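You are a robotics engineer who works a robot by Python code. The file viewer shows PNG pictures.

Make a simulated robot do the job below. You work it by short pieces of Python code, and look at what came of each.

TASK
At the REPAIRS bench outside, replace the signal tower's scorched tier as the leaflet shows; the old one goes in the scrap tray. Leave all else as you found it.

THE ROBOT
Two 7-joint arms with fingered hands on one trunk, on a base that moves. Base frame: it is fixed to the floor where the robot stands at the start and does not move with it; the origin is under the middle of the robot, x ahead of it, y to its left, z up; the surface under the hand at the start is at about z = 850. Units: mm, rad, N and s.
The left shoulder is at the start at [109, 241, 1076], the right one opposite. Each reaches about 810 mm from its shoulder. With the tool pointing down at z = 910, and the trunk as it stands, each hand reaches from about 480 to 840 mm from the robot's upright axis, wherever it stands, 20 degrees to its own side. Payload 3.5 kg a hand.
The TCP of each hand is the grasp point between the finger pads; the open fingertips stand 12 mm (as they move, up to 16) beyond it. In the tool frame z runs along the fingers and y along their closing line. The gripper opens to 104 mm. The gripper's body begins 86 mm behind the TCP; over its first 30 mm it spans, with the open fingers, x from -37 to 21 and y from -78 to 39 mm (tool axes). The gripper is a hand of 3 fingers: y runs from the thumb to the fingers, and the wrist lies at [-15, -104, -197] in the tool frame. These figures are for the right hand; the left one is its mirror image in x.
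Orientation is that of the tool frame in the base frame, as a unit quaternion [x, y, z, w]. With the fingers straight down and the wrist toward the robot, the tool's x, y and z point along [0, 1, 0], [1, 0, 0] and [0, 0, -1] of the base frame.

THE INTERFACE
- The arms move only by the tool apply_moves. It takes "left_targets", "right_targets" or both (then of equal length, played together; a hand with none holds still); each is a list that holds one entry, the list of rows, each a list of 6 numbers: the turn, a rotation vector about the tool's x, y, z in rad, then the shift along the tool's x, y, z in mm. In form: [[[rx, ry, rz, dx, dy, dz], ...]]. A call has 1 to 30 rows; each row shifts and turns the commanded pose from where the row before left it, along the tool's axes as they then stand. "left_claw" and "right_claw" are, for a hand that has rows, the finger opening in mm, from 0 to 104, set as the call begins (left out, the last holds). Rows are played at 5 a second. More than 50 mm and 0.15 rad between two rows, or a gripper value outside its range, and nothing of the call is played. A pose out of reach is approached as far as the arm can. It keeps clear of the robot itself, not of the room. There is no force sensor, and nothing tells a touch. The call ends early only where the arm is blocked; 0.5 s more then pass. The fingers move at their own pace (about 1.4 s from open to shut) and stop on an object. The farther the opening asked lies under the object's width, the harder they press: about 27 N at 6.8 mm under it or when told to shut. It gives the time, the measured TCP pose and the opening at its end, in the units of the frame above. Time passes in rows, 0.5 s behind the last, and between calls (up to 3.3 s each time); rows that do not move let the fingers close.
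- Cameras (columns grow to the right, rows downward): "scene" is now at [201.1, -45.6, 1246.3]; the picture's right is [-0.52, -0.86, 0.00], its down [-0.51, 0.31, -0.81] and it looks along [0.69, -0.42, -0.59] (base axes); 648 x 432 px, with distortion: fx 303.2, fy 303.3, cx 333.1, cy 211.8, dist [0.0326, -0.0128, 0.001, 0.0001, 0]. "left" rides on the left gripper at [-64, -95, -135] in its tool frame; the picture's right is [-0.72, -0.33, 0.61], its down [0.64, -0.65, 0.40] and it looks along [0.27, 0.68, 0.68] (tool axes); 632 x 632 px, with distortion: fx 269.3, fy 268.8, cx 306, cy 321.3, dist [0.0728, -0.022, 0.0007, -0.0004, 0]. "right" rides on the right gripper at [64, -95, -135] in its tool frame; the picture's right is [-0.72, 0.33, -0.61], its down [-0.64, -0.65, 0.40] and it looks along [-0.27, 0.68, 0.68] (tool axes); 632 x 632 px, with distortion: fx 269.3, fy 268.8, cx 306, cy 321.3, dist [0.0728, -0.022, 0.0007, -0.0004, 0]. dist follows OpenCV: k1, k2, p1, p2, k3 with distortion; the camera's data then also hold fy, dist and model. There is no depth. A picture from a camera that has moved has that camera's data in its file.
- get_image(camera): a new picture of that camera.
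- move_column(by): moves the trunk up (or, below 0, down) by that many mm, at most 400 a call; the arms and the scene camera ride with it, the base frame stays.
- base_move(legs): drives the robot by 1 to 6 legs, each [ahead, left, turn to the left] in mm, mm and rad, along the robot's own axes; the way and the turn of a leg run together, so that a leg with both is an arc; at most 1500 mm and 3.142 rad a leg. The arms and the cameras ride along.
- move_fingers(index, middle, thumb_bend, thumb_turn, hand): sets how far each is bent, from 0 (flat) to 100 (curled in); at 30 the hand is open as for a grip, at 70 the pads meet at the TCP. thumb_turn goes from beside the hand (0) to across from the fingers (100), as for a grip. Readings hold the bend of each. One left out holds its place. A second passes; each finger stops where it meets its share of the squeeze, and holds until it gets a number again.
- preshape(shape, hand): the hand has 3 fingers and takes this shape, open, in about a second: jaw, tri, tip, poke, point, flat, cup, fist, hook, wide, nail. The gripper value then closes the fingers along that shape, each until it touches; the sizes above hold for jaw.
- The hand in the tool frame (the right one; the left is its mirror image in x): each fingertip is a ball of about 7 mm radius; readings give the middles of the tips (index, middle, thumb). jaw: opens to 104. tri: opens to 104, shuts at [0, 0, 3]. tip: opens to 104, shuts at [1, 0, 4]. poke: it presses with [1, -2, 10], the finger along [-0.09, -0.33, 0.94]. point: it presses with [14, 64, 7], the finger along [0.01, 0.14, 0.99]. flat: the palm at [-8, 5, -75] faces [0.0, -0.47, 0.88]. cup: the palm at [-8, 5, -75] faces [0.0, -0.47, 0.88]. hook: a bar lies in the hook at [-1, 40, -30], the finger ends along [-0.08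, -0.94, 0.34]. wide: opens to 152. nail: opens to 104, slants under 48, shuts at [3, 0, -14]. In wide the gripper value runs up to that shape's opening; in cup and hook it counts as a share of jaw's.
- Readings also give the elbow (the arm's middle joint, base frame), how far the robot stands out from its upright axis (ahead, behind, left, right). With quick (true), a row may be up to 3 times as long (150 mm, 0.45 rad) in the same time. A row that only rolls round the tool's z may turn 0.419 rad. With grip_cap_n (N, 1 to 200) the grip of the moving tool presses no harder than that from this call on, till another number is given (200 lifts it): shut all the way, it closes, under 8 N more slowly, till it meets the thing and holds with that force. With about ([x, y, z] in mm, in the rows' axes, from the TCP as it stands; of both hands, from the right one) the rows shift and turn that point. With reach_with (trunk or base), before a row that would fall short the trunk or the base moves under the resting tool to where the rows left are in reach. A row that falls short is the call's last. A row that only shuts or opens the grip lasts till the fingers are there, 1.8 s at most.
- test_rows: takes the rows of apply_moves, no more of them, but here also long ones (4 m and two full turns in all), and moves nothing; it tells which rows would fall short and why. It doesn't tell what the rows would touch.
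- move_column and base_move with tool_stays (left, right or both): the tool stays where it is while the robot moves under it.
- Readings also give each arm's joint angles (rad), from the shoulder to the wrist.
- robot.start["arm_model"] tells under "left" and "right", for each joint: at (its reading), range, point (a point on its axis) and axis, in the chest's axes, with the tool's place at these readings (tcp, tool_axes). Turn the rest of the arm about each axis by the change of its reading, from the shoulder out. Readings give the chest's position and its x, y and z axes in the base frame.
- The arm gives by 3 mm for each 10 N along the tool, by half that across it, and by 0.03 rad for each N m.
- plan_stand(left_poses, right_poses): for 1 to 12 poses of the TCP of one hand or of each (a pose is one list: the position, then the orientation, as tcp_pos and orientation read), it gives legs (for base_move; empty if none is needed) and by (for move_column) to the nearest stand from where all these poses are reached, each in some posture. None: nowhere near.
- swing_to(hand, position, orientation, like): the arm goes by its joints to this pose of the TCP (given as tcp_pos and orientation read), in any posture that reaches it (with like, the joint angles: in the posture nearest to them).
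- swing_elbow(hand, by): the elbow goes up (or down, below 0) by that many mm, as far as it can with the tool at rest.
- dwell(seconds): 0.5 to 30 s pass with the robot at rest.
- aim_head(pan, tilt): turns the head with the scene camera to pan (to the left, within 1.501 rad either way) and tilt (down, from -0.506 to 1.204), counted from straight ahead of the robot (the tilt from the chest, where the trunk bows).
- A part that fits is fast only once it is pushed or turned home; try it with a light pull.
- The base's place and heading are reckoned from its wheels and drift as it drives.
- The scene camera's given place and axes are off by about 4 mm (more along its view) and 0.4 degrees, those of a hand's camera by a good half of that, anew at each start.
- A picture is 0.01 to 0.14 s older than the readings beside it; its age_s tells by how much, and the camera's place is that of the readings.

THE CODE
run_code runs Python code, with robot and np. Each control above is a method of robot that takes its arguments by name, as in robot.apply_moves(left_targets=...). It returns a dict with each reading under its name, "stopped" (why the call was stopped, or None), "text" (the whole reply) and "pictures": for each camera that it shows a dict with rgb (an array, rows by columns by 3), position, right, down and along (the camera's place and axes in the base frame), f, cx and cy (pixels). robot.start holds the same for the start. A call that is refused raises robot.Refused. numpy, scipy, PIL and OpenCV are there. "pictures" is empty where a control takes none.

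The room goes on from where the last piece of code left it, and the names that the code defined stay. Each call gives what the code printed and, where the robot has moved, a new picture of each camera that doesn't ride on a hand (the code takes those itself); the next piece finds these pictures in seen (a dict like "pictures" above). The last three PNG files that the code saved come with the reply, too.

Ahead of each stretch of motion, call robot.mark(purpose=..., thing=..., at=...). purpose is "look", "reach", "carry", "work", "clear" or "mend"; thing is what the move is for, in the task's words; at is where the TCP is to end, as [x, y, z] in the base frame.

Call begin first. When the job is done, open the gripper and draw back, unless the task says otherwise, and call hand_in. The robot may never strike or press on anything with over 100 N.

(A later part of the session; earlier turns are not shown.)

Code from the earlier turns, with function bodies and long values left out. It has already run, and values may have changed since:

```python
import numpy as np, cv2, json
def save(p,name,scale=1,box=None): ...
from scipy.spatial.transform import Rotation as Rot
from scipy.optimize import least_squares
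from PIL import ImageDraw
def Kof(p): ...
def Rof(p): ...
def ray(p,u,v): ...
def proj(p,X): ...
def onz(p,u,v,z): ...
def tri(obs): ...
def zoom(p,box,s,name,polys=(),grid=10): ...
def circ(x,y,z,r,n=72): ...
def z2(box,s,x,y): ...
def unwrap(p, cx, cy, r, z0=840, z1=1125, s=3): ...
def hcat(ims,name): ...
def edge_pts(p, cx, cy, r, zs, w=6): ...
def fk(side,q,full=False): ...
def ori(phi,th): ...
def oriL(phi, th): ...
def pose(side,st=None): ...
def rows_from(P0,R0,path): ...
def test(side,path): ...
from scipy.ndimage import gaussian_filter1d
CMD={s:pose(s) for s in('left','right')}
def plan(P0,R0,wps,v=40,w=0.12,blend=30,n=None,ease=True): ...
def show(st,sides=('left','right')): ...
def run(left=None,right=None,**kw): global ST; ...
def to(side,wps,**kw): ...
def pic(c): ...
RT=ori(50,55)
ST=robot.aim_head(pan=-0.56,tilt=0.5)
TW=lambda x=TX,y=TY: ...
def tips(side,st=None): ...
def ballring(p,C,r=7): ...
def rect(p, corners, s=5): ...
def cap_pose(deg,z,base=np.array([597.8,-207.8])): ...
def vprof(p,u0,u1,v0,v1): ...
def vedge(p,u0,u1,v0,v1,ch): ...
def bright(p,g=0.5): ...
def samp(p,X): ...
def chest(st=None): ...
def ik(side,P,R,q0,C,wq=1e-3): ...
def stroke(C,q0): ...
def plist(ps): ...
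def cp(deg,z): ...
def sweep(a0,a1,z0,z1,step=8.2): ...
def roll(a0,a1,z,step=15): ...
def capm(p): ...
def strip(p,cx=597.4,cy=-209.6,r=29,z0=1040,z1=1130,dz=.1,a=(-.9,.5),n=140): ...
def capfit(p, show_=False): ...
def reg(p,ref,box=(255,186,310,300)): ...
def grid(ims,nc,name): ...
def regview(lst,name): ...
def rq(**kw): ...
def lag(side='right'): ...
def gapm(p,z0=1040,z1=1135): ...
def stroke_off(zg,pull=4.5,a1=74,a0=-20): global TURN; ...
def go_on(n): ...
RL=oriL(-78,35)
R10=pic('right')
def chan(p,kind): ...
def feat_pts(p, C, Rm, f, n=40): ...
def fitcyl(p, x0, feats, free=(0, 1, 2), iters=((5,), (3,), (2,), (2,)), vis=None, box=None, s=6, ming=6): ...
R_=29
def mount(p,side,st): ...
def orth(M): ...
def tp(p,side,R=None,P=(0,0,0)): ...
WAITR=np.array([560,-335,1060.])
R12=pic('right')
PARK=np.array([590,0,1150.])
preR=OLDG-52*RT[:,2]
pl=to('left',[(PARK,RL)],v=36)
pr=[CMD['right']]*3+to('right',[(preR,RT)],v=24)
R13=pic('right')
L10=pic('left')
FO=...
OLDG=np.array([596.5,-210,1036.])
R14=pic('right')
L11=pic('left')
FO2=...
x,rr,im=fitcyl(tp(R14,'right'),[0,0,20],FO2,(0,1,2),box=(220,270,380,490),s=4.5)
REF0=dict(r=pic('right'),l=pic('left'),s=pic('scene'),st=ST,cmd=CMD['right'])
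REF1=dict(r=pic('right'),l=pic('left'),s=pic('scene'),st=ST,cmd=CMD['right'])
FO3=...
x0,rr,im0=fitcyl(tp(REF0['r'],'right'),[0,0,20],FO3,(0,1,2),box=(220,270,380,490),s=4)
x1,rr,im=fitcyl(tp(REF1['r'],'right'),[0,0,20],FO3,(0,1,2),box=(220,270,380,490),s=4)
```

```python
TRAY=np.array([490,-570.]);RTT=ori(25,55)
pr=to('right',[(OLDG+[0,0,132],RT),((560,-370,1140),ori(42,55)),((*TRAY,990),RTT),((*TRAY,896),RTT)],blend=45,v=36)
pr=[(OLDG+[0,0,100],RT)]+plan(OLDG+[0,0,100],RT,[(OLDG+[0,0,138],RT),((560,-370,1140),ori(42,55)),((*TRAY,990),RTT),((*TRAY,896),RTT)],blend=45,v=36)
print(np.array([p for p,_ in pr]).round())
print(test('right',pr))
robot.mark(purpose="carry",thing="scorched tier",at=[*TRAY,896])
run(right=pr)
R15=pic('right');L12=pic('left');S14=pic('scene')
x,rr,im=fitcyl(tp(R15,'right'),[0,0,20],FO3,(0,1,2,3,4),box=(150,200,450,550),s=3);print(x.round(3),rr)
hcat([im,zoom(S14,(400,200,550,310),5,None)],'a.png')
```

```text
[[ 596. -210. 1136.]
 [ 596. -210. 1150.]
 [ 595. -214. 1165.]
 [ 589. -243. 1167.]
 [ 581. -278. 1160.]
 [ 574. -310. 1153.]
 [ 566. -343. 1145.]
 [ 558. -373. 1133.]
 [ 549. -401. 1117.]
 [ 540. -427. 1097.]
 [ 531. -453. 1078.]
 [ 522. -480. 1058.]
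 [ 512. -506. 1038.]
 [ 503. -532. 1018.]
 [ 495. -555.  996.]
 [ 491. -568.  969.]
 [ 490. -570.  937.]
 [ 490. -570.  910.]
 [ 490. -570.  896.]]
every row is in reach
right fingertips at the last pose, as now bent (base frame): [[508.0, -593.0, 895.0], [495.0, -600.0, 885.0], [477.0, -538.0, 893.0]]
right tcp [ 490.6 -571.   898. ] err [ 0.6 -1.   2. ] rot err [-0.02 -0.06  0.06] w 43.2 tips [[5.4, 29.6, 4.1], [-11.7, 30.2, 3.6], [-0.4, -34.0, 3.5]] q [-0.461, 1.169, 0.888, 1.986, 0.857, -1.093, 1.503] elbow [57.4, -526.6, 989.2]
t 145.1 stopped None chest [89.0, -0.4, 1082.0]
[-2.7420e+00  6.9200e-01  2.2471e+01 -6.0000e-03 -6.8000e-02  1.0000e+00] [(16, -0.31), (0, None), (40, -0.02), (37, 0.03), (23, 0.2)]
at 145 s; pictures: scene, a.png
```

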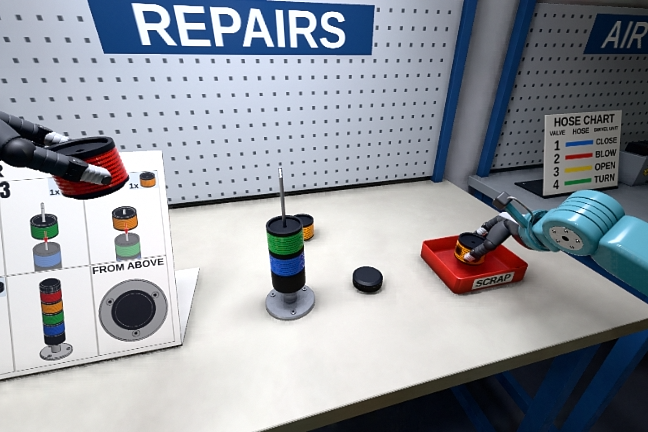

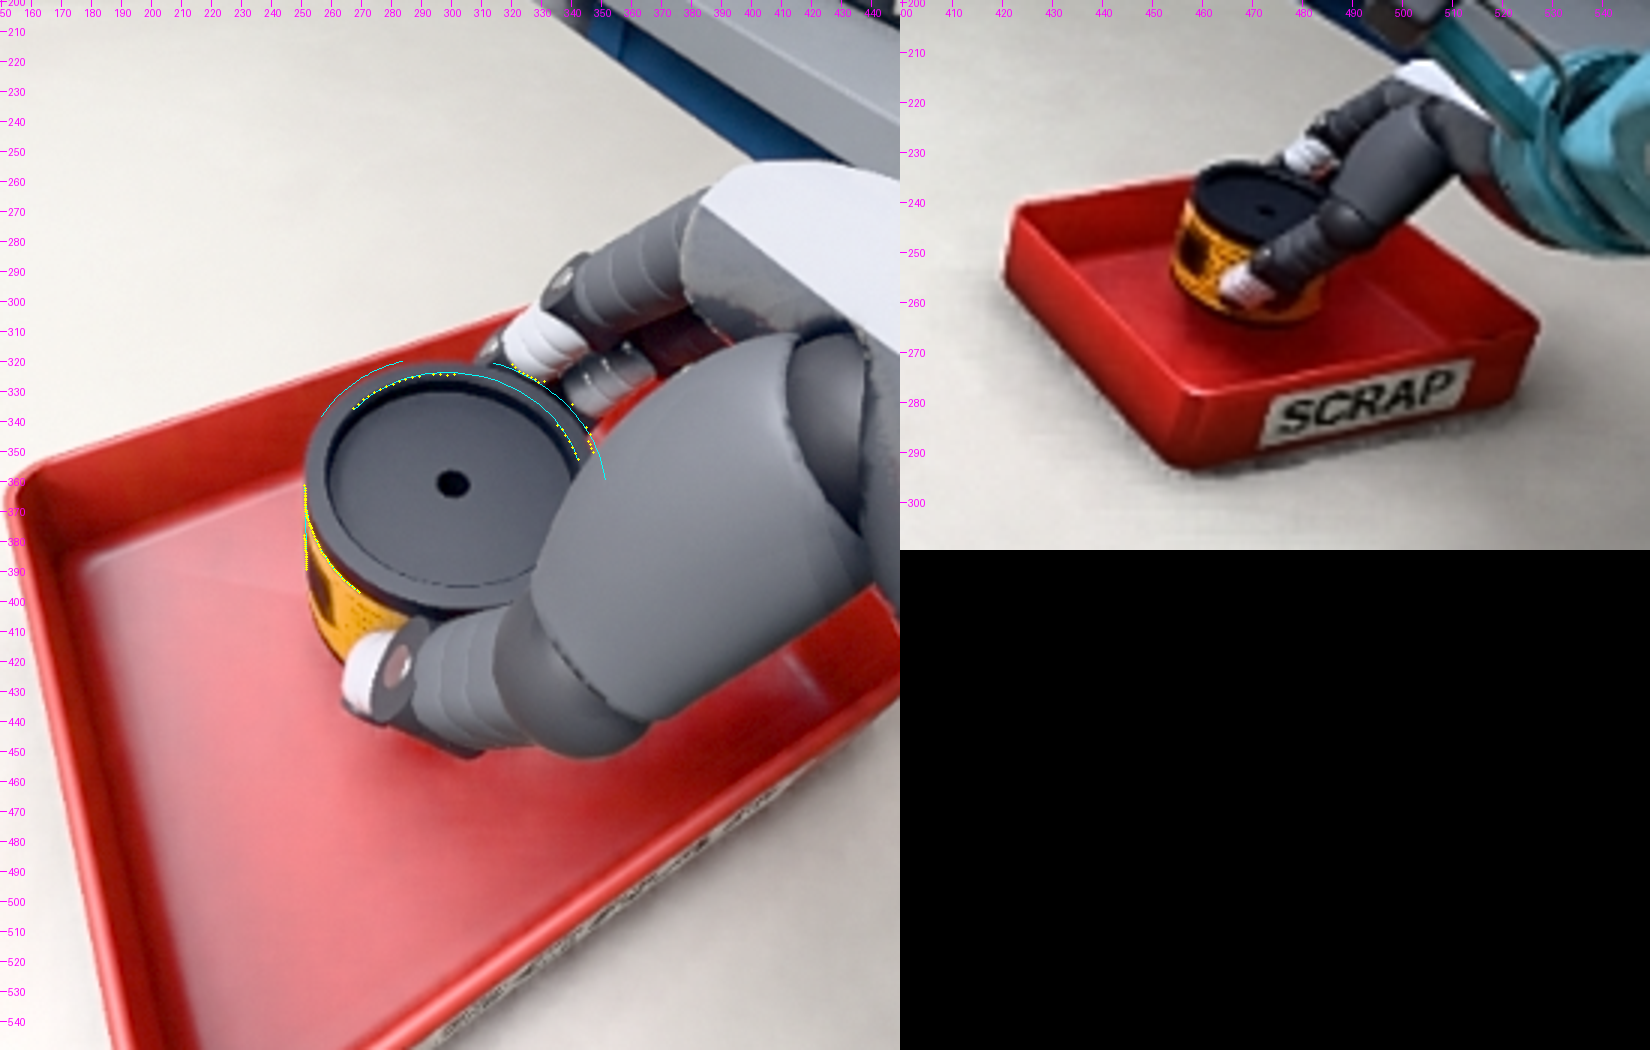

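```python
robot.mark(purpose="carry",thing="scorched tier",at=[*TRAY,878])
run(right=[(np.array([*TRAY,z]),RTT) for z in(890,885,881,878)])
R16=pic('right');S15=pic('scene')
hcat([zoom(R16,(200,280,400,480),4,None),zoom(S15,(400,200,550,310),5,None)],'a.png')
```

```text
right tcp [ 491.4 -570.5  881.2] err [ 1.4 -0.5  3.2] rot err [-0.02 -0.06  0.06] w 43.5 tips [[5.4, 29.6, 4.1], [-11.7, 30.2, 3.6], [-0.3, -34.1, 2.5]] q [-0.461, 1.154, 0.84, 1.981, 0.82, -1.051, 1.52] elbow [57.5, -522.4, 985.5]
t 146.3 stopped None chest [88.9, -0.3, 1082.0]
at 146 s; pictures: scene, a.png
```

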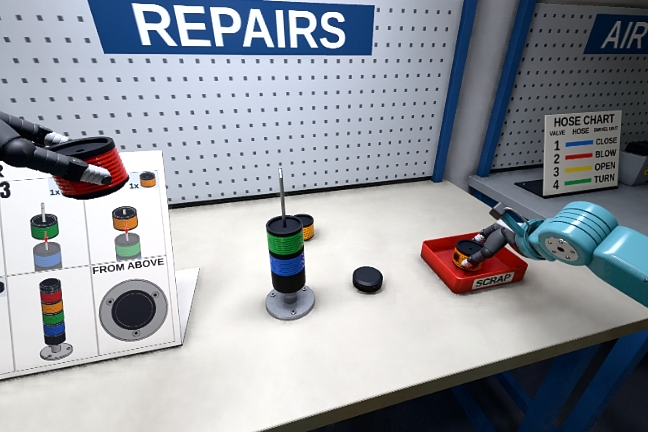

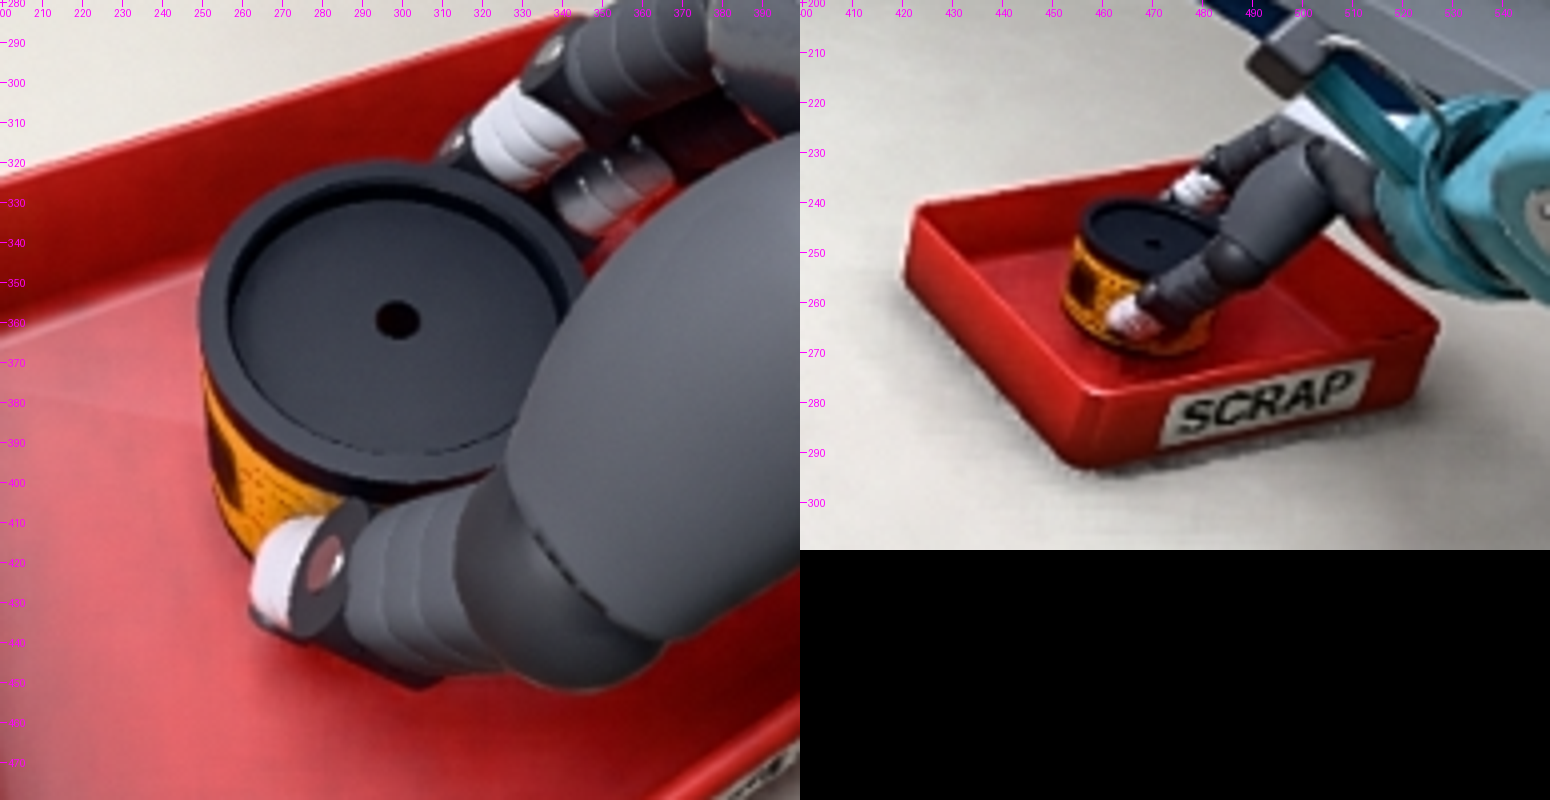

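```python
print(onz(tp(R13,'right',RT,preR),303.5,325,889).round(1),onz(tp(R12,'right',ori(62,62),WAITR),256,308,889).round(1),onz(R10,375.5,229.7,887).round(1))
print(tri([(tp(R13,'right',RT,preR),303.5,325),(R10,375.5,229.7),(tp(R12,'right',ori(62,62),WAITR),256,308)]))
robot.mark(purpose="clear",thing="scorched tier",at=[*TRAY,940])
run(right=[CMD['right']],right_claw=74)
NEWG=np.array([785,-329,876.]);preN=NEWG-55*RT[:,2]
pr=to('right',[((485,-572,958),RTT),((690,-420,965),ori(45,55)),(preN,RT)],blend=45,v=36)
print(np.array([p for p,_ in pr]).round());print(test('right',pr+[(NEWG,RT)]))
robot.mark(purpose="reach",thing="new orange tier",at=preN.round(1).tolist())
run(right=pr,right_claw=84)
R17=pic('right')
FN=[('arc',R_,0,100,260,'lum',1),('arc',R_,-5.8,-65,30,'r',1),('sil',R_,-38,-3,-1,'min',1),('arc',24.3,0,110,250,'lum',1)]
x,rr,im=fitcyl(tp(R17,'right',P=preN),[785,-329,895],FN,(0,1,2),iters=((8,),(5,),(3,),(2,),(2,)),box=(200,300,380,500),s=4.5);print(x.round(2),rr);im.save('a.png')
```

```text
[ 782.6 -328.3  889. ] [ 782.5 -326.4  889. ] [ 796.4 -327.5  887. ]
(array([ 778. , -326.2,  894. ]), [0.2, 0.3, 0.4])
right tcp [ 490.4 -569.1  878.6] err [0.4 0.9 0.6] rot err [-0.02 -0.06  0.06] w 75.3 tips [[5.6, 44.8, 4.2], [-10.7, 43.4, 4.5], [1.1, -46.1, 3.1]] q [-0.461, 1.154, 0.836, 1.979, 0.819, -1.047, 1.522] elbow [55.9, -524.3, 988.5]
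t 147.7 stopped None chest [90.0, 1.1, 1080.4]
[[ 489. -570.  892.]
 [ 487. -571.  921.]
 [ 492. -567.  947.]
 [ 513. -552.  958.]
 [ 542. -530.  960.]
 [ 570. -509.  961.]
 [ 599. -487.  962.]
 [ 628. -466.  963.]
 [ 657. -445.  964.]
 [ 685. -423.  961.]
 [ 711. -401.  952.]
 [ 735. -379.  938.]
 [ 755. -362.  927.]
 [ 765. -353.  921.]]
every row is in reach
right fingertips at the last pose, as now bent (base frame): [[823.0, -352.0, 876.0], [814.0, -362.0, 867.0], [751.0, -298.0, 874.0]]
right tcp [ 763.7 -351.5  922.8] err [-1.   1.7  1.7] rot err [0.02 0.3  0.31] w 84.2 tips [[5.9, 48.6, 3.5], [-11.4, 48.1, 4.3], [0.4, -49.7, 2.5]] q [-0.974, 2.391, 0.904, 1.169, 1.491, -0.52, 1.508] elbow [336.5, -431.6, 1140.8]
t 151.0 stopped None chest [88.1, 0.1, 1083.2]
[ 774.06 -330.38  908.56    0.      0.      1.  ] [(3, 1.48), (37, -0.22), (39, 0.17), (35, -0.02)]
at 151 s; pictures: scene, a.png
```

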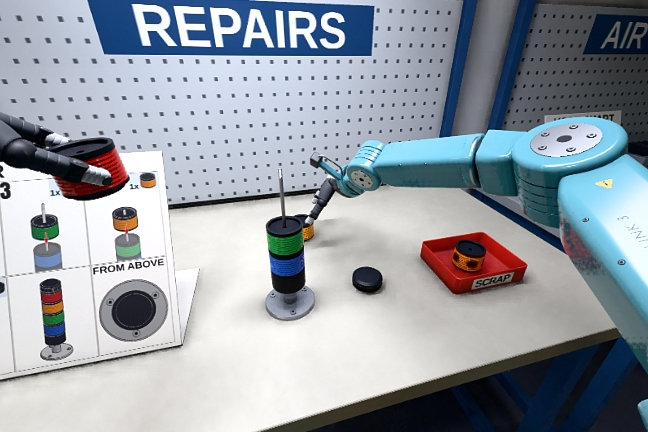

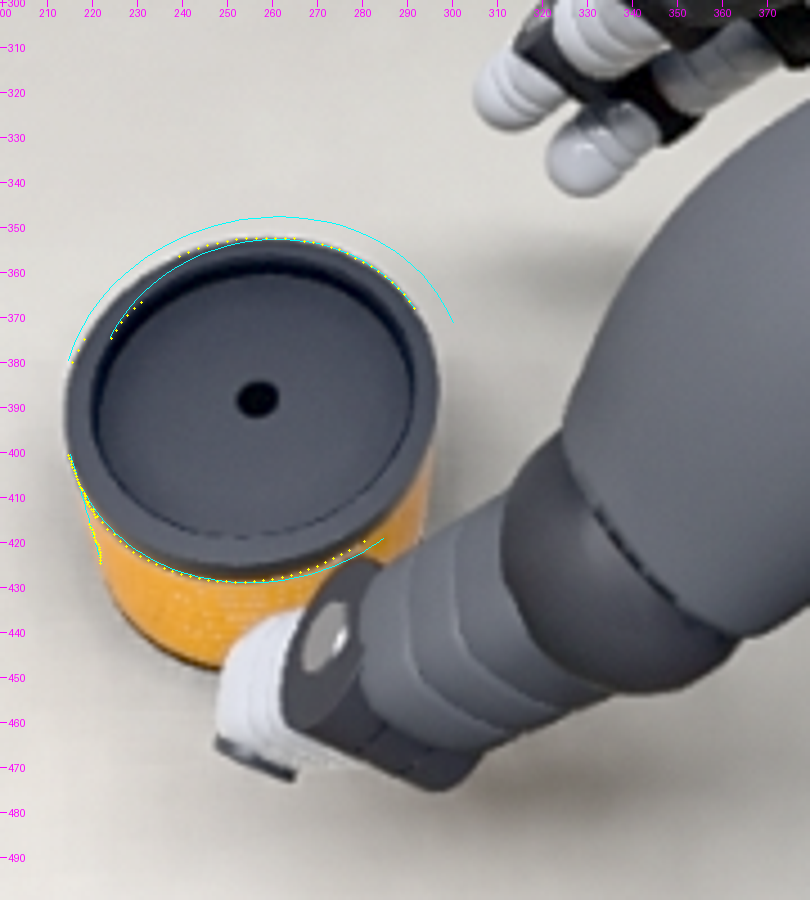

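```python
def holec(p,u,v,w=9):
    g=p['rgb'].astype(float).mean(2)[int(v)-w:int(v)+w+1,int(u)-w:int(u)+w+1]
    bg=np.median(np.r_[g[0],g[-1],g[:,0],g[:,-1]]);m=np.clip((bg*.8-g)/(bg*.8-g.min()),0,.6)
    yy,xx=np.mgrid[int(v)-w:int(v)+w+1,int(u)-w:int(u)+w+1];return (m*xx).sum()/m.sum(),(m*yy).sum()/m.sum()
q=tp(R17,'right',P=preN);h=holec(R17,256.5,388);print(h,onz(q,*h,895))
FN=[('arc',R_,0,100,260,'lum',1),('arc',R_,-5.8,-65,30,'r',1),('sil',R_,-38,-8,-1,'min',1),('arc',R_,0,-60,30,'lum',-1)]
x,rr,im=fitcyl(q,onz(q,*h,895)+[0,0,4],FN,(0,1,2),iters=((4,),(3,),(2,),(2,)),box=(200,335,320,460),s=7,ming=3);print(x.round(2),rr)
q2=tp(R13,'right',RT,preR)
x2,rr,im2=fitcyl(q2,[595.8,-209.9,1057],FN,(0,1,2),iters=((3,),(2,),(2,)),box=(200,335,320,460),s=7,ming=3);print(x2.round(2),rr)
hcat([im,im2],'a.png')
```

```text
(np.float64(256.79977125487426), np.float64(388.3097807731278)) [ 777.64025459 -329.0966716   895.        ]
[ 780.1  -329.79  895.68    0.      0.      1.  ] [(40, -0.07), (40, -0.02), (39, 0.3), (32, -0.03)]
[ 5.95840e+02 -2.09870e+02  1.05663e+03  0.00000e+00  0.00000e+00
  1.00000e+00] [(38, 0.03), (40, 0.09), (40, -0.18), (40, 0.01)]
at 151 s; pictures: a.png
```

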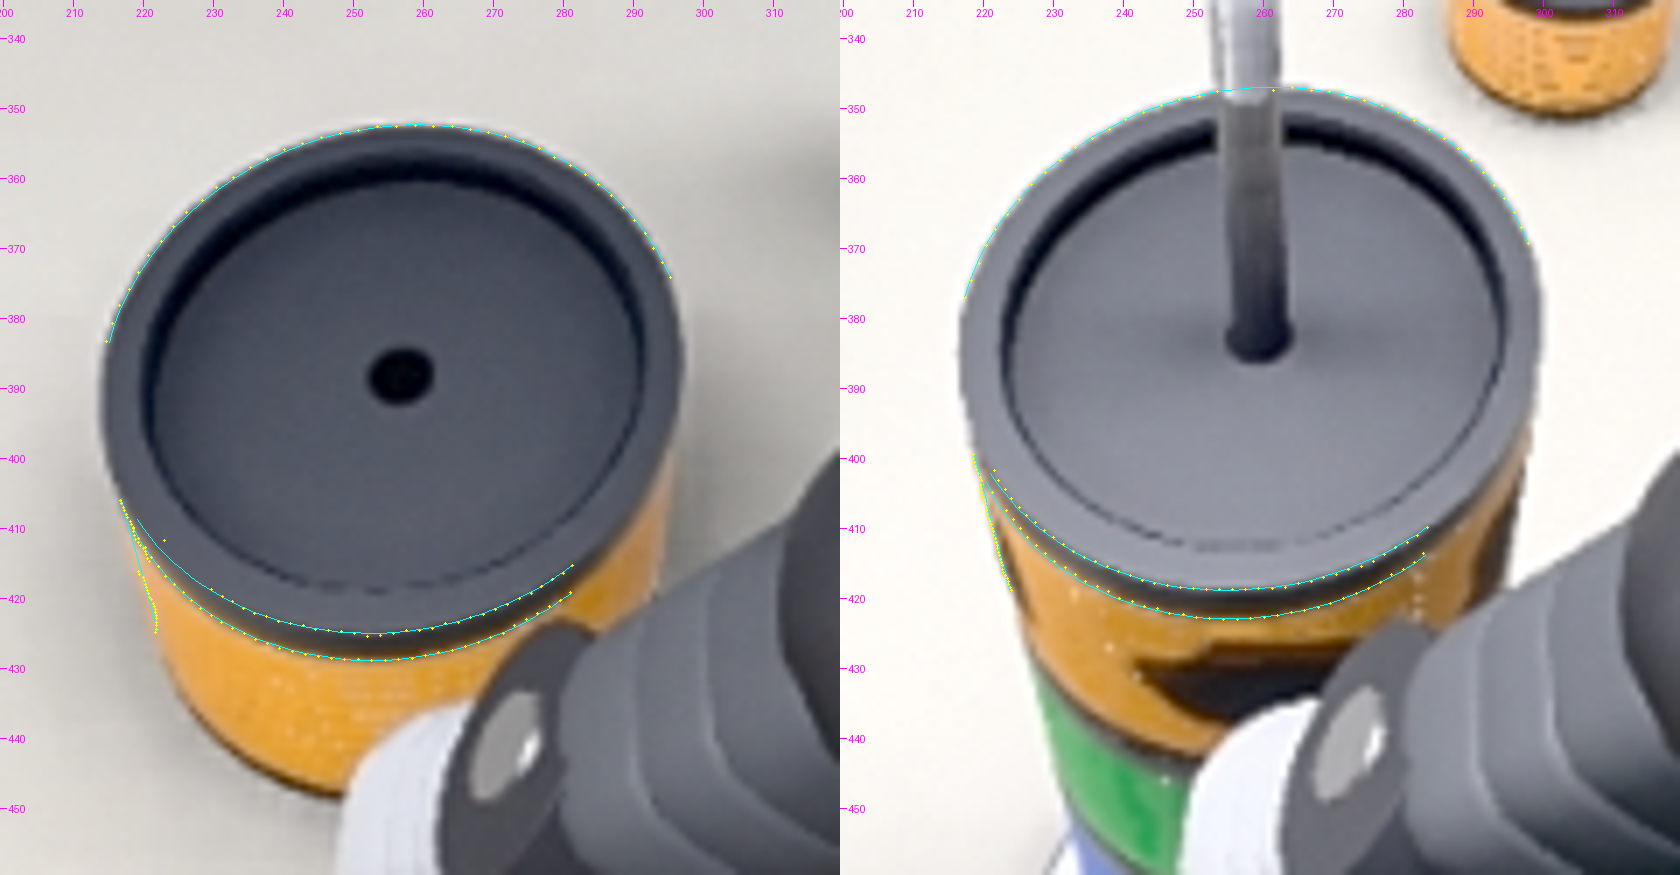

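```python
NEWG=np.array([780.6,-329.9,875.3])
robot.mark(purpose="reach",thing="new orange tier",at=NEWG.tolist())
run(right=to('right',[(NEWG,RT)],v=14))
R18=pic('right')
FG=[('arc',R_,0,100,160,'lum',1),('arc',R_,0,205,260,'lum',1),('arc',R_,-5.8,-65,15,'r',1),('sil',R_,-36,-8,-1,'min',1),('arc',R_,0,-60,15,'lum',-1)]
x,rr,im=fitcyl(tp(R18,'right'),[0,0,21],FG,(0,1,2),iters=((3,),(3,),(2,),(2,)),box=(235,305,360,440),s=6,ming=3);print(x.round(2),rr)
x2,rr,im2=fitcyl(tp(R14,'right',RT),[0,0,21],FG,(0,1,2),iters=((3,),(3,),(2,),(2,)),box=(235,305,360,440),s=6,ming=3);print(x2.round(2),rr)
hcat([im,im2],'a.png')
```

```text
right tcp [ 780.1 -328.5  875.8] err [-0.5  1.4  0.5] rot err [0.02 0.3  0.31] w 84.2 tips [[5.9, 48.6, 3.5], [-11.4, 48.1, 4.3], [0.4, -49.7, 2.5]] q [-1.089, 2.491, 0.888, 1.072, 1.436, -0.442, 1.607] elbow [360.9, -407.7, 1116.3]
t 152.5 stopped None chest [88.3, 0.1, 1083.1]
[-1.81  1.36 21.63  0.    0.    1.  ] [(33, 0.12), (40, -0.16), (40, -0.08), (37, 0.59), (32, -0.01)]
[-0.67 -0.2  20.96  0.    0.    1.  ] [(30, 0.07), (40, 0.03), (39, 0.08), (40, -0.24), (39, 0.07)]
at 153 s; pictures: scene, a.png
```

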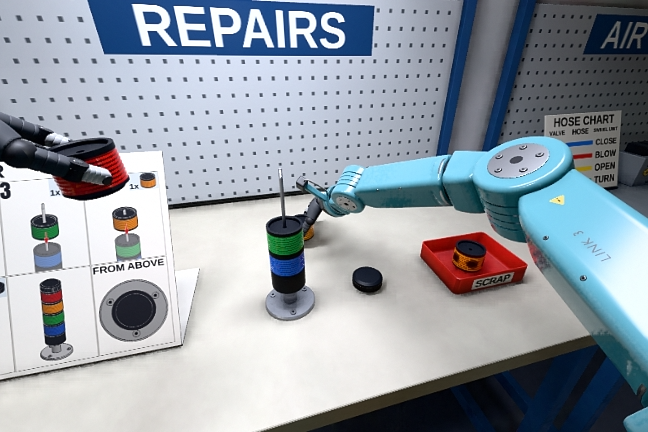

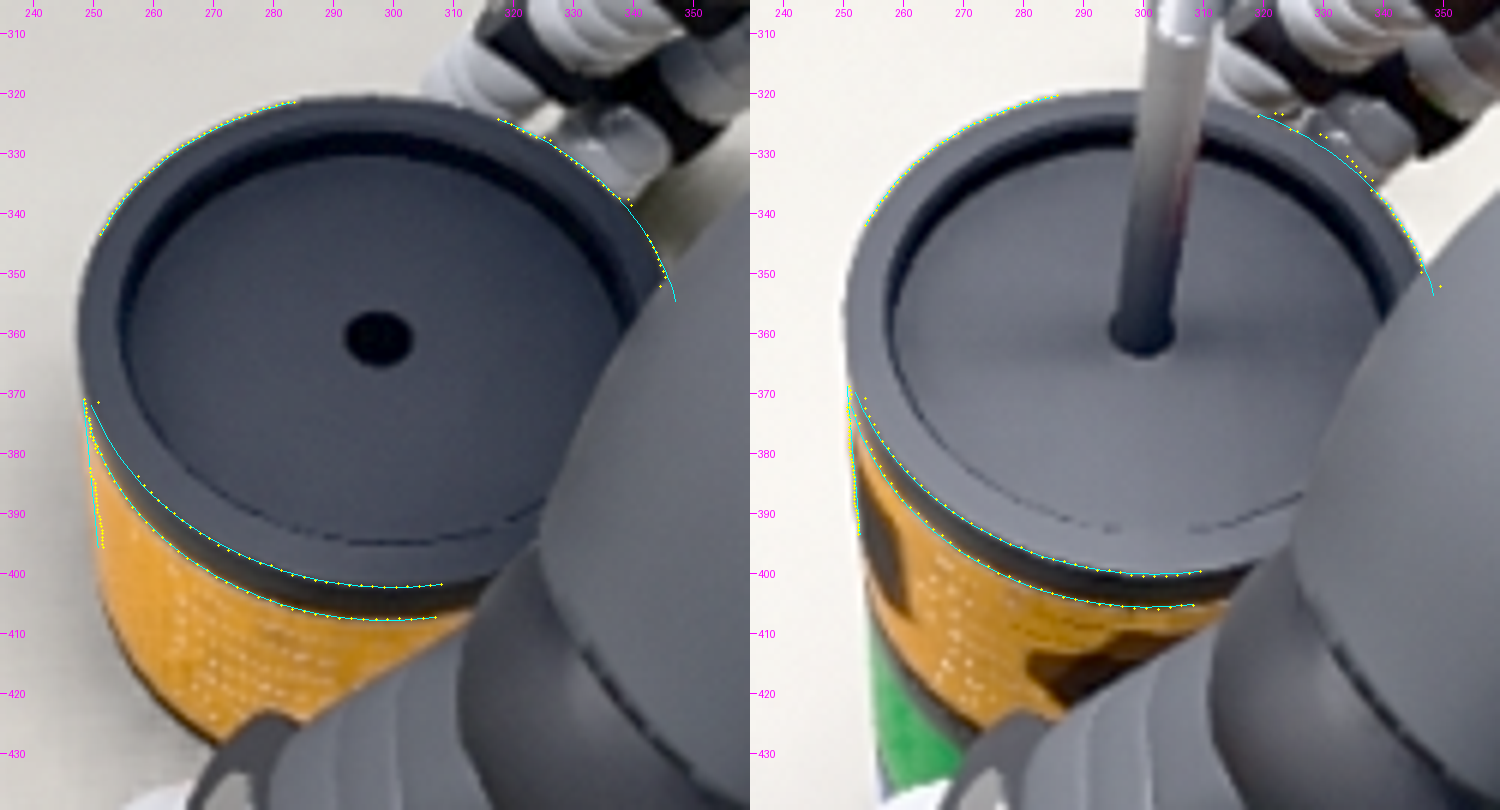

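```python
NEWG=NEWG+[-0.8,1.0,0.3]
robot.mark(purpose="reach",thing="new orange tier",at=NEWG.tolist())
run(right=[(NEWG,RT)]*4,right_claw=0)
R19=pic('right')
x,rr,im0=fitcyl(tp(R19,'right'),[0,0,21],FG,(0,1,2),iters=((3,),(3,),(2,),(2,)),box=(235,305,360,440),s=5,ming=3);print(x.round(2),rr)
assert 40<ST['right_width']<52
ABOVE=np.array([596.5,-210,1148.])
pr=to('right',[(NEWG+[0,0,90],RT),((705,-295,1150),RT),((612,-222,1170),RT),(ABOVE,RT)],blend=60,v=34)
print(np.array([p for p,_ in pr]).round());print(test('right',pr))
robot.mark(purpose="carry",thing="new orange tier",at=ABOVE.tolist())
run(right=pr)
N1=dict(r=pic('right'),l=pic('left'),s=pic('scene'),st=ST,cmd=CMD['right'])
x,rr,im=fitcyl(tp(N1['r'],'right'),[0,0,21],FG,(0,1,2),iters=((3,),(3,),(2,),(2,)),box=(235,305,360,500),s=5,ming=3);print(x.round(2),rr)
hcat([im0,im],'a.png');hcat([zoom(N1['l'],(400,320,632,540),4,None),zoom(N1['s'],(240,100,330,250),6,None)],'b.png')
```

```text
right tcp [ 779.5 -328.   876.9] err [-0.3  0.9  1.3] rot err [0.02 0.3  0.31] w 57.5 tips [[5.3, 37.1, 4.3], [-10.9, 33.2, 3.8], [0.4, -35.7, 2.9]] q [-1.084, 2.489, 0.883, 1.084, 1.422, -0.442, 1.627] elbow [361.0, -403.7, 1119.3]
t 153.8 stopped None chest [88.1, 0.1, 1083.2]
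[-0.59  0.05 21.91  0.    0.    1.  ] [(13, 0.05), (40, -0.1), (40, -0.14), (37, 0.52), (31, -0.05)]
Traceback (most recent call last):
  File "code53", line 7, in <module>
    assert 40<ST['right_width']<52
           ^^^^^^^^^^^^^^^^^^^^^^^
AssertionError
at 154 s; pictures: scene
```

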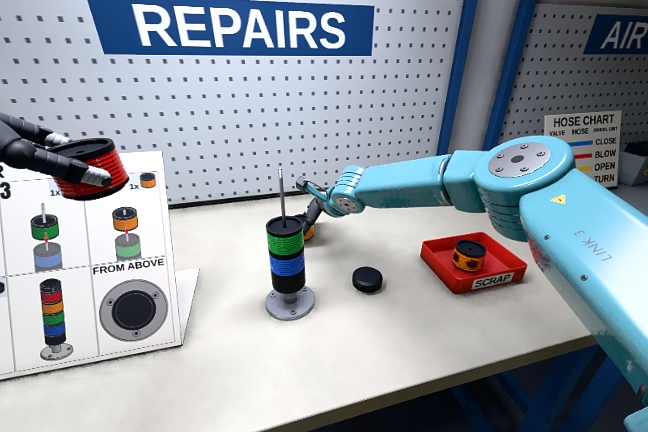

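```python
robot.mark(purpose="reach",thing="new orange tier",at=NEWG.tolist())
run(right=[(NEWG,RT)],right_claw=0)
R19=pic('right')
x,rr,im0=fitcyl(tp(R19,'right'),[0,0,21],FG,(0,1,2),iters=((3,),(3,),(2,),(2,)),box=(235,305,360,440),s=5,ming=3);print(x.round(2),rr)
assert 40<ST['right_width']<52
ABOVE=np.array([596.5,-210,1148.])
pr=to('right',[(NEWG+[0,0,90],RT),((705,-295,1150),RT),((612,-222,1170),RT),(ABOVE,RT)],blend=60,v=34)
print(np.array([p for p,_ in pr]).round());print(test('right',pr))
robot.mark(purpose="carry",thing="new orange tier",at=ABOVE.tolist())
run(right=pr)
N1=dict(r=pic('right'),l=pic('left'),s=pic('scene'),st=ST,cmd=CMD['right'])
x,rr,im=fitcyl(tp(N1['r'],'right'),[0,0,21],FG,(0,1,2),iters=((3,),(3,),(2,),(2,)),box=(235,305,360,500),s=5,ming=3);print(x.round(2),rr)
hcat([im0,im],'a.png');hcat([zoom(N1['l'],(400,320,632,540),4,None),zoom(N1['s'],(240,100,330,250),6,None)],'b.png')
```

```text
right tcp [ 779.5 -328.   876.8] err [-0.3  0.9  1.2] rot err [0.02 0.3  0.31] w 50.1 tips [[6.4, 30.5, 3.7], [-10.8, 31.0, 2.4], [0.4, -33.7, 2.9]] q [-1.084, 2.489, 0.883, 1.084, 1.422, -0.442, 1.625] elbow [361.0, -403.7, 1119.3]
t 154.5 stopped None chest [88.2, 0.1, 1083.1]
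[-1.13  0.35 22.36  0.    0.    1.  ] [(17, -1.21), (40, -0.1), (40, -0.14), (39, 0.35), (34, -0.01)]
[[ 780. -329.  889.]
 [ 780. -329.  915.]
 [ 779. -328.  944.]
 [ 773. -326.  975.]
 [ 762. -321. 1008.]
 [ 750. -315. 1040.]
 [ 738. -310. 1070.]
 [ 725. -304. 1100.]
 [ 710. -296. 1127.]
 [ 692. -284. 1146.]
 [ 670. -268. 1157.]
 [ 641. -245. 1163.]
 [ 614. -224. 1165.]
 [ 603. -215. 1158.]
 [ 596. -210. 1148.]]
every row is in reach
right fingertips at the last pose, as now bent (base frame): [[624.0, -223.0, 1147.0], [615.0, -234.0, 1138.0], [571.0, -186.0, 1144.0]]
right tcp [ 596.9 -207.9 1148.2] err [0.4 2.1 0.2] rot err [0.04 0.07 0.15] w 44.0 tips [[6.4, 30.5, 3.7], [-11.1, 29.6, 4.6], [-0.7, -33.3, 2.5]] q [-0.286, 2.361, 0.998, 1.84, 1.56, -1.134, 1.92] elbow [243.8, -433.9, 1267.6]
t 157.9 stopped None chest [89.4, 0.8, 1083.2]
[-2.31  0.15 25.16  0.    0.    1.  ] [(25, -1.14), (40, 0.11), (37, 0.1), (40, -1.05), (40, 0.01)]
at 158 s; pictures: scene, a.png, b.png
```

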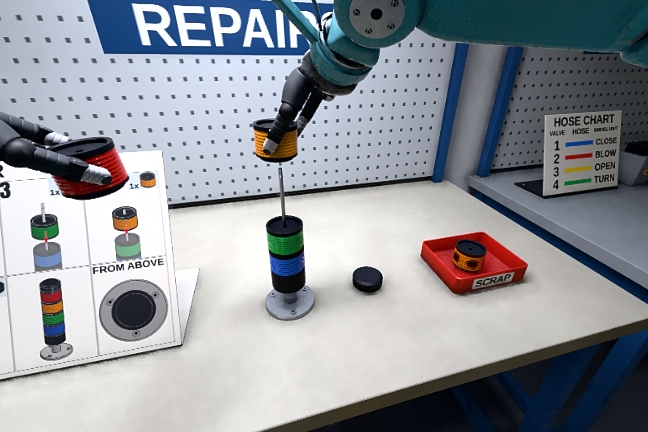

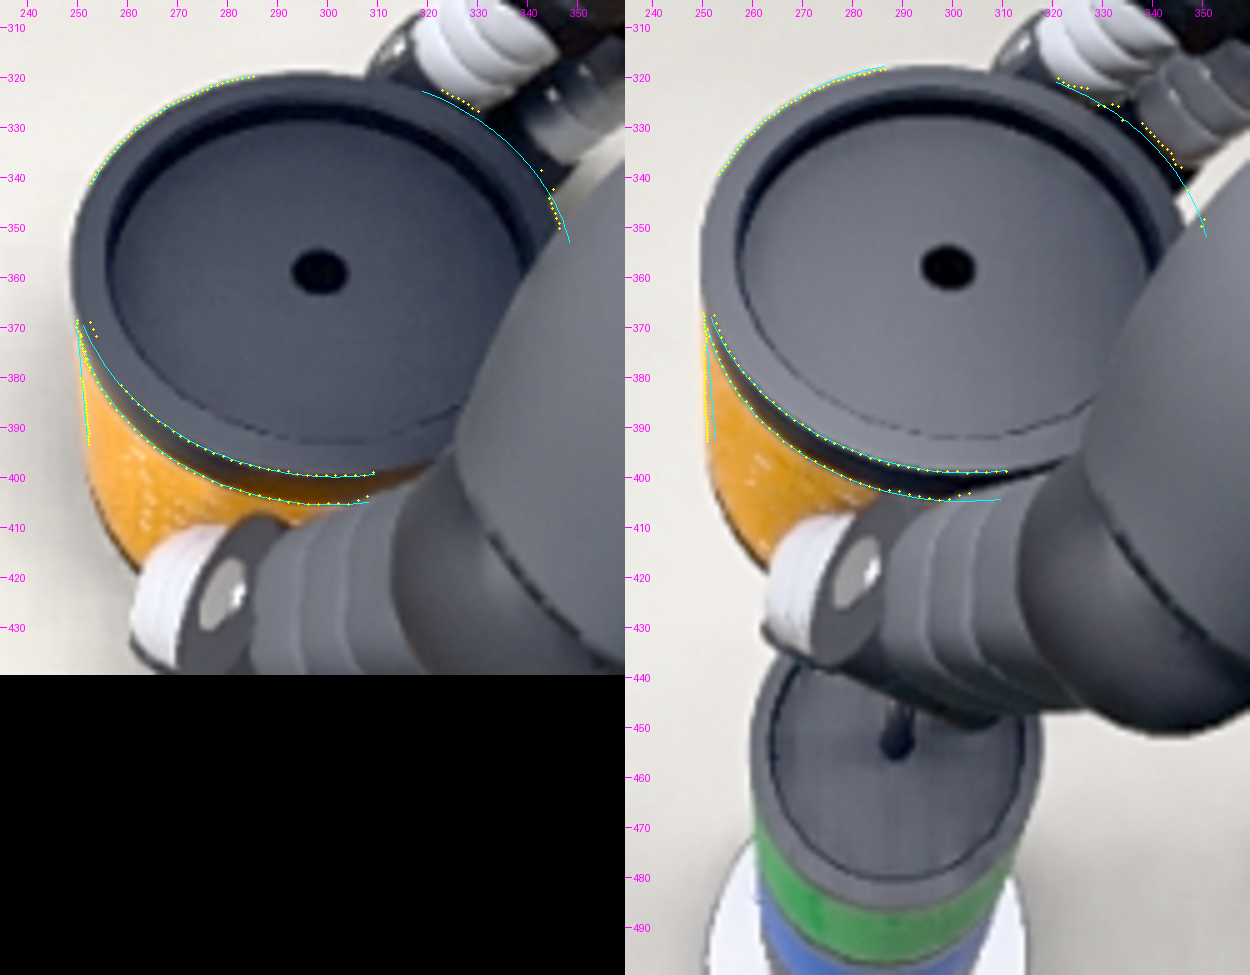

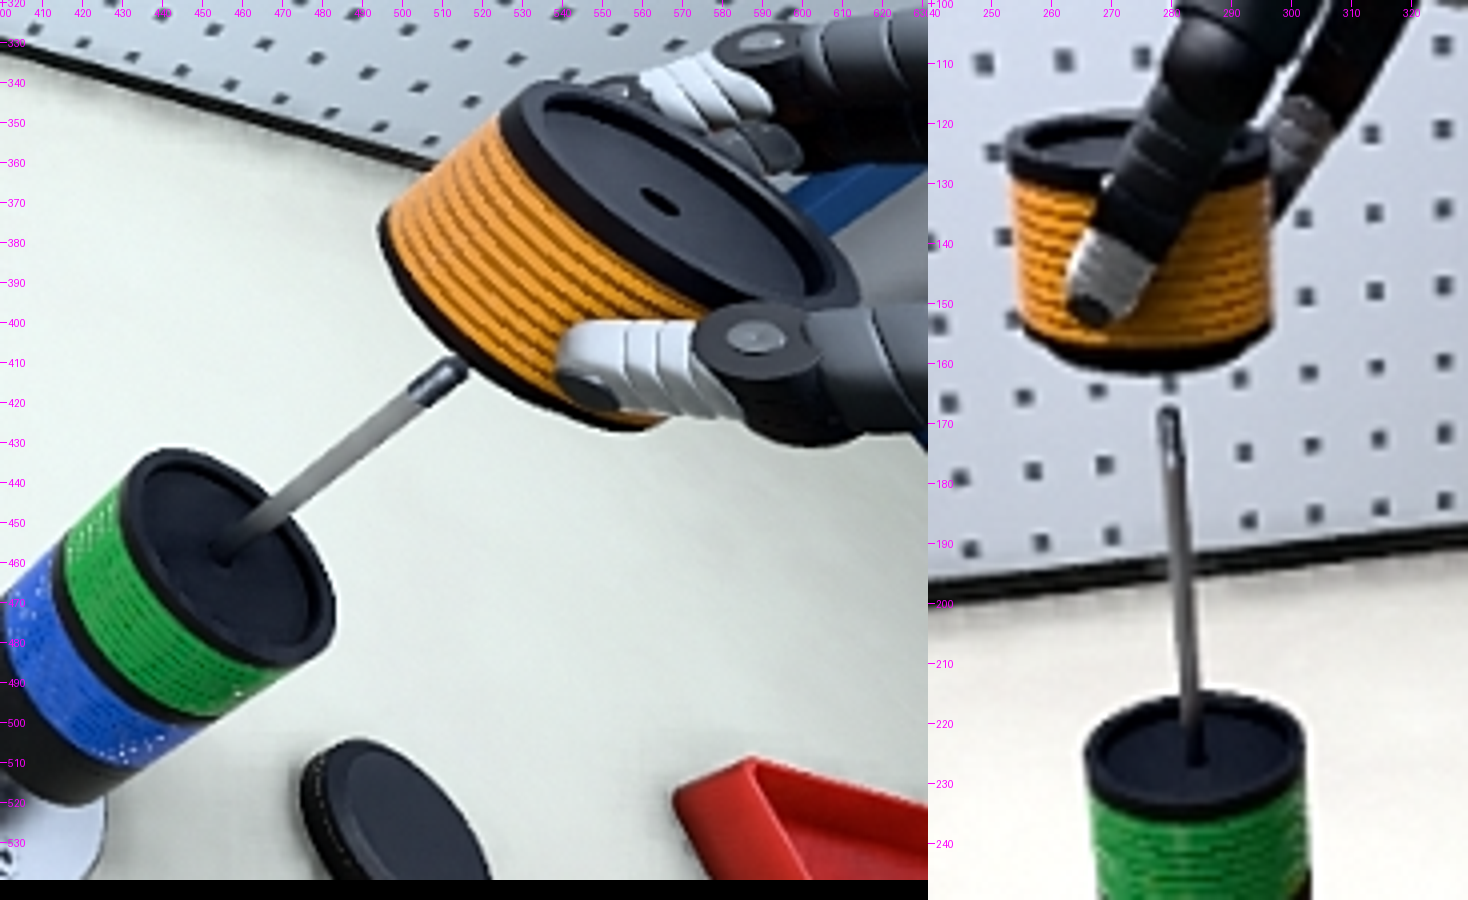

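```python
def fitmulti(views,x0,free=(0,1,2,3,4),iters=(3,2,2,1.5),ming=3,prior=None):
    # views: (pic,feats,weight)
    x=np.array(list(x0)+[0,0][:5-len(x0)],float);free=list(free)
    def pts(p,x,f): return proj(p,feat_pts(p,x[:3],Rot.from_rotvec([x[3],x[4],0]).as_matrix(),f))
    for w in iters:
        obs=[]
        for vi,(p,feats,wt_) in enumerate(views):
            for f in feats:
                uv=pts(p,x,f);t=np.gradient(uv,axis=0);t/=np.linalg.norm(t,axis=1)[:,None];nn=np.c_[t[:,1],-t[:,0]]
                g2=list(f);g2[1]=f[1]+.5
                nn*=np.sign(((pts(p,x,g2)-uv)*nn).sum(1).mean())
                d=np.arange(-w-1,w+1.01,.1);Q=(uv[:,None]+nn[:,None]*d[None,:,None]).astype(np.float32)
                v=gaussian_filter1d(cv2.remap(chan(p,f[5]),Q[...,0],Q[...,1],cv2.INTER_CUBIC),4,axis=1)
                g=np.gradient(v,axis=1)*10*f[6];g[:,:10]=0;g[:,-10:]=0;i=g.argmax(1);gm=g.max(1)
                wt=np.clip(g-.6*gm[:,None],0,None)*(np.abs(np.arange(len(d))[None]-i[:,None])<12);e=(wt*d).sum(1)/np.maximum(wt.sum(1),1e-9)
                ok=(gm>ming)&(i>10)&(i<len(d)-11)&(uv[:,0]<p['rgb'].shape[1]-4)&(uv[:,0]>3)
                L=np.linalg.norm(np.diff(uv,axis=0),axis=1).sum()
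                obs.append((vi,f,uv+nn*e[:,None],nn,ok,wt_*min(1,np.sqrt(L/40))))
        def res(y):
            xx=x.copy();xx[free]=y;return np.concatenate([k*(((pts(views[vi][0],xx,f)-q)*nn).sum(1))[ok] for vi,f,q,nn,ok,k in obs])
        x[free]=least_squares(res,x[free],loss='cauchy',f_scale=.35,x_scale=np.array([1,1,1,.02,.02])[free]).x
    rr=[[round(float(np.median((((pts(views[vi][0],x,f)-q)*nn).sum(1))[ok])),2) if ok.any() else None for vi,f,q,nn,ok,k in obs if vi==j] for j in range(len(views))]
    def draw(j,box,s,im=None):
        p=views[j][0];im=im or zoom(bright(p,.7),box,s,None);dr=ImageDraw.Draw(im);T=lambda q:((q[0]+.5-box[0])*s,(q[1]+.5-box[1])*s)
        for vi,f,q,nn,ok,k in obs:
            if vi!=j: continue
            dr.line([T(a) for a in pts(p,x,f)],fill=(0,255,255))
            for a in q[ok]: u,v=T(a);dr.point([(u,v),(u+1,v),(u,v+1),(u+1,v+1)],fill=(255,0,255))
        return im
    return x,rr,draw
def recam(p,x):
    # express the camera in the frame of the fitted body
    Rm=Rot.from_rotvec([x[3],x[4],0]).as_matrix();q=dict(p);q['position']=Rm.T@(p['position']-x[:3]);q['right'],q['down'],q['along']=Rof(p)@Rm;return q
np.set_printoptions(suppress=True,linewidth=160)
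GT_L=[('arc',R_,0,100,260,'lum',1),('arc',R_,-5.8,-65,65,'g',1),('arc',R_,-39.7,-60,60,'g',-1),('arc',R_,-48.3,-60,60,'b',1),('arc',R_,-82.2,-60,60,'b',-1),('sil',R_,-115,-3,1,'min',1),('sil',R_,-115,-3,-1,'min',1),('sil',3,30,80,1,'lum',1),('sil',3,30,80,-1,'lum',1)]
GT_S=[('arc',R_,0,195,260,'lum',1)]+GT_L[1:5]+[('sil',R_,-115,-30,1,'min',1),('sil',R_,-115,-3,-1,'min',1),('sil',3,22,42,1,'lum',1),('sil',3,22,42,-1,'lum',1),('sil',3,55,80,1,'lum',1),('sil',3,55,80,-1,'lum',1)]
GT_R=[('arc',R_,0,65,105,'lum',1),('arc',R_,0,-120,-65,'lum',1),('arc',R_,-5.8,-60,60,'g',1),('arc',R_,-39.7,-55,55,'g',-1),('sil',R_,-110,-3,1,'min',1),('sil',R_,-110,-3,-1,'min',1),('arc',R_,0,-50,50,'lum',-1)]
def regall(N,verbose=True,boxes=None):
    out={};ims=[]
    for k,p,F,box,s in(('l',N['l'],GT_L,(385,330,625,540),3.6),('s',N['s'],GT_S,(245,105,320,300),4.5),('r',tp(N['r'],'right',N['cmd'][1],N['cmd'][0]),GT_R,(235,305,360,540),3.6)):
        x0={'l':[600,-207,1009],'s':[601.5,-207,1008],'r':[596,-209,1014]}[k]
        x,rr,dr=fitmulti([(p,F,1)],x0,free=(0,1,2),iters=(5,3));x,rr,dr=fitmulti([(p,F,1)],x)
        print(k,x[:3].round(1),np.degrees(x[3:]).round(2),rr);out[k]=recam(p,x);ims.append((dr(0,box,s),box,s))
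    return out,ims
V1,ims=regall(N1);hcat([i[0] for i in ims],'a.png')
```

```text
l [ 601.1 -209.5 1009.1] [-0.5  -0.27] [[0.04, -0.08, 0.38, -0.23, 0.03, -0.08, -0.06, 0.42, 0.34]]
s [ 598.9 -204.7 1009.9] [ 0.23 -0.76] [[-0.04, -0.06, 0.3, -0.26, 0.02, -0.05, -0.0, 0.27, 0.21, 0.15, 0.37]]
r [ 596.4 -211.4 1012.3] [ 0.06 -0.12] [[-0.03, 0.03, -0.04, 0.05, -0.08, -0.02, 0.02]]
at 158 s; pictures: a.png
```

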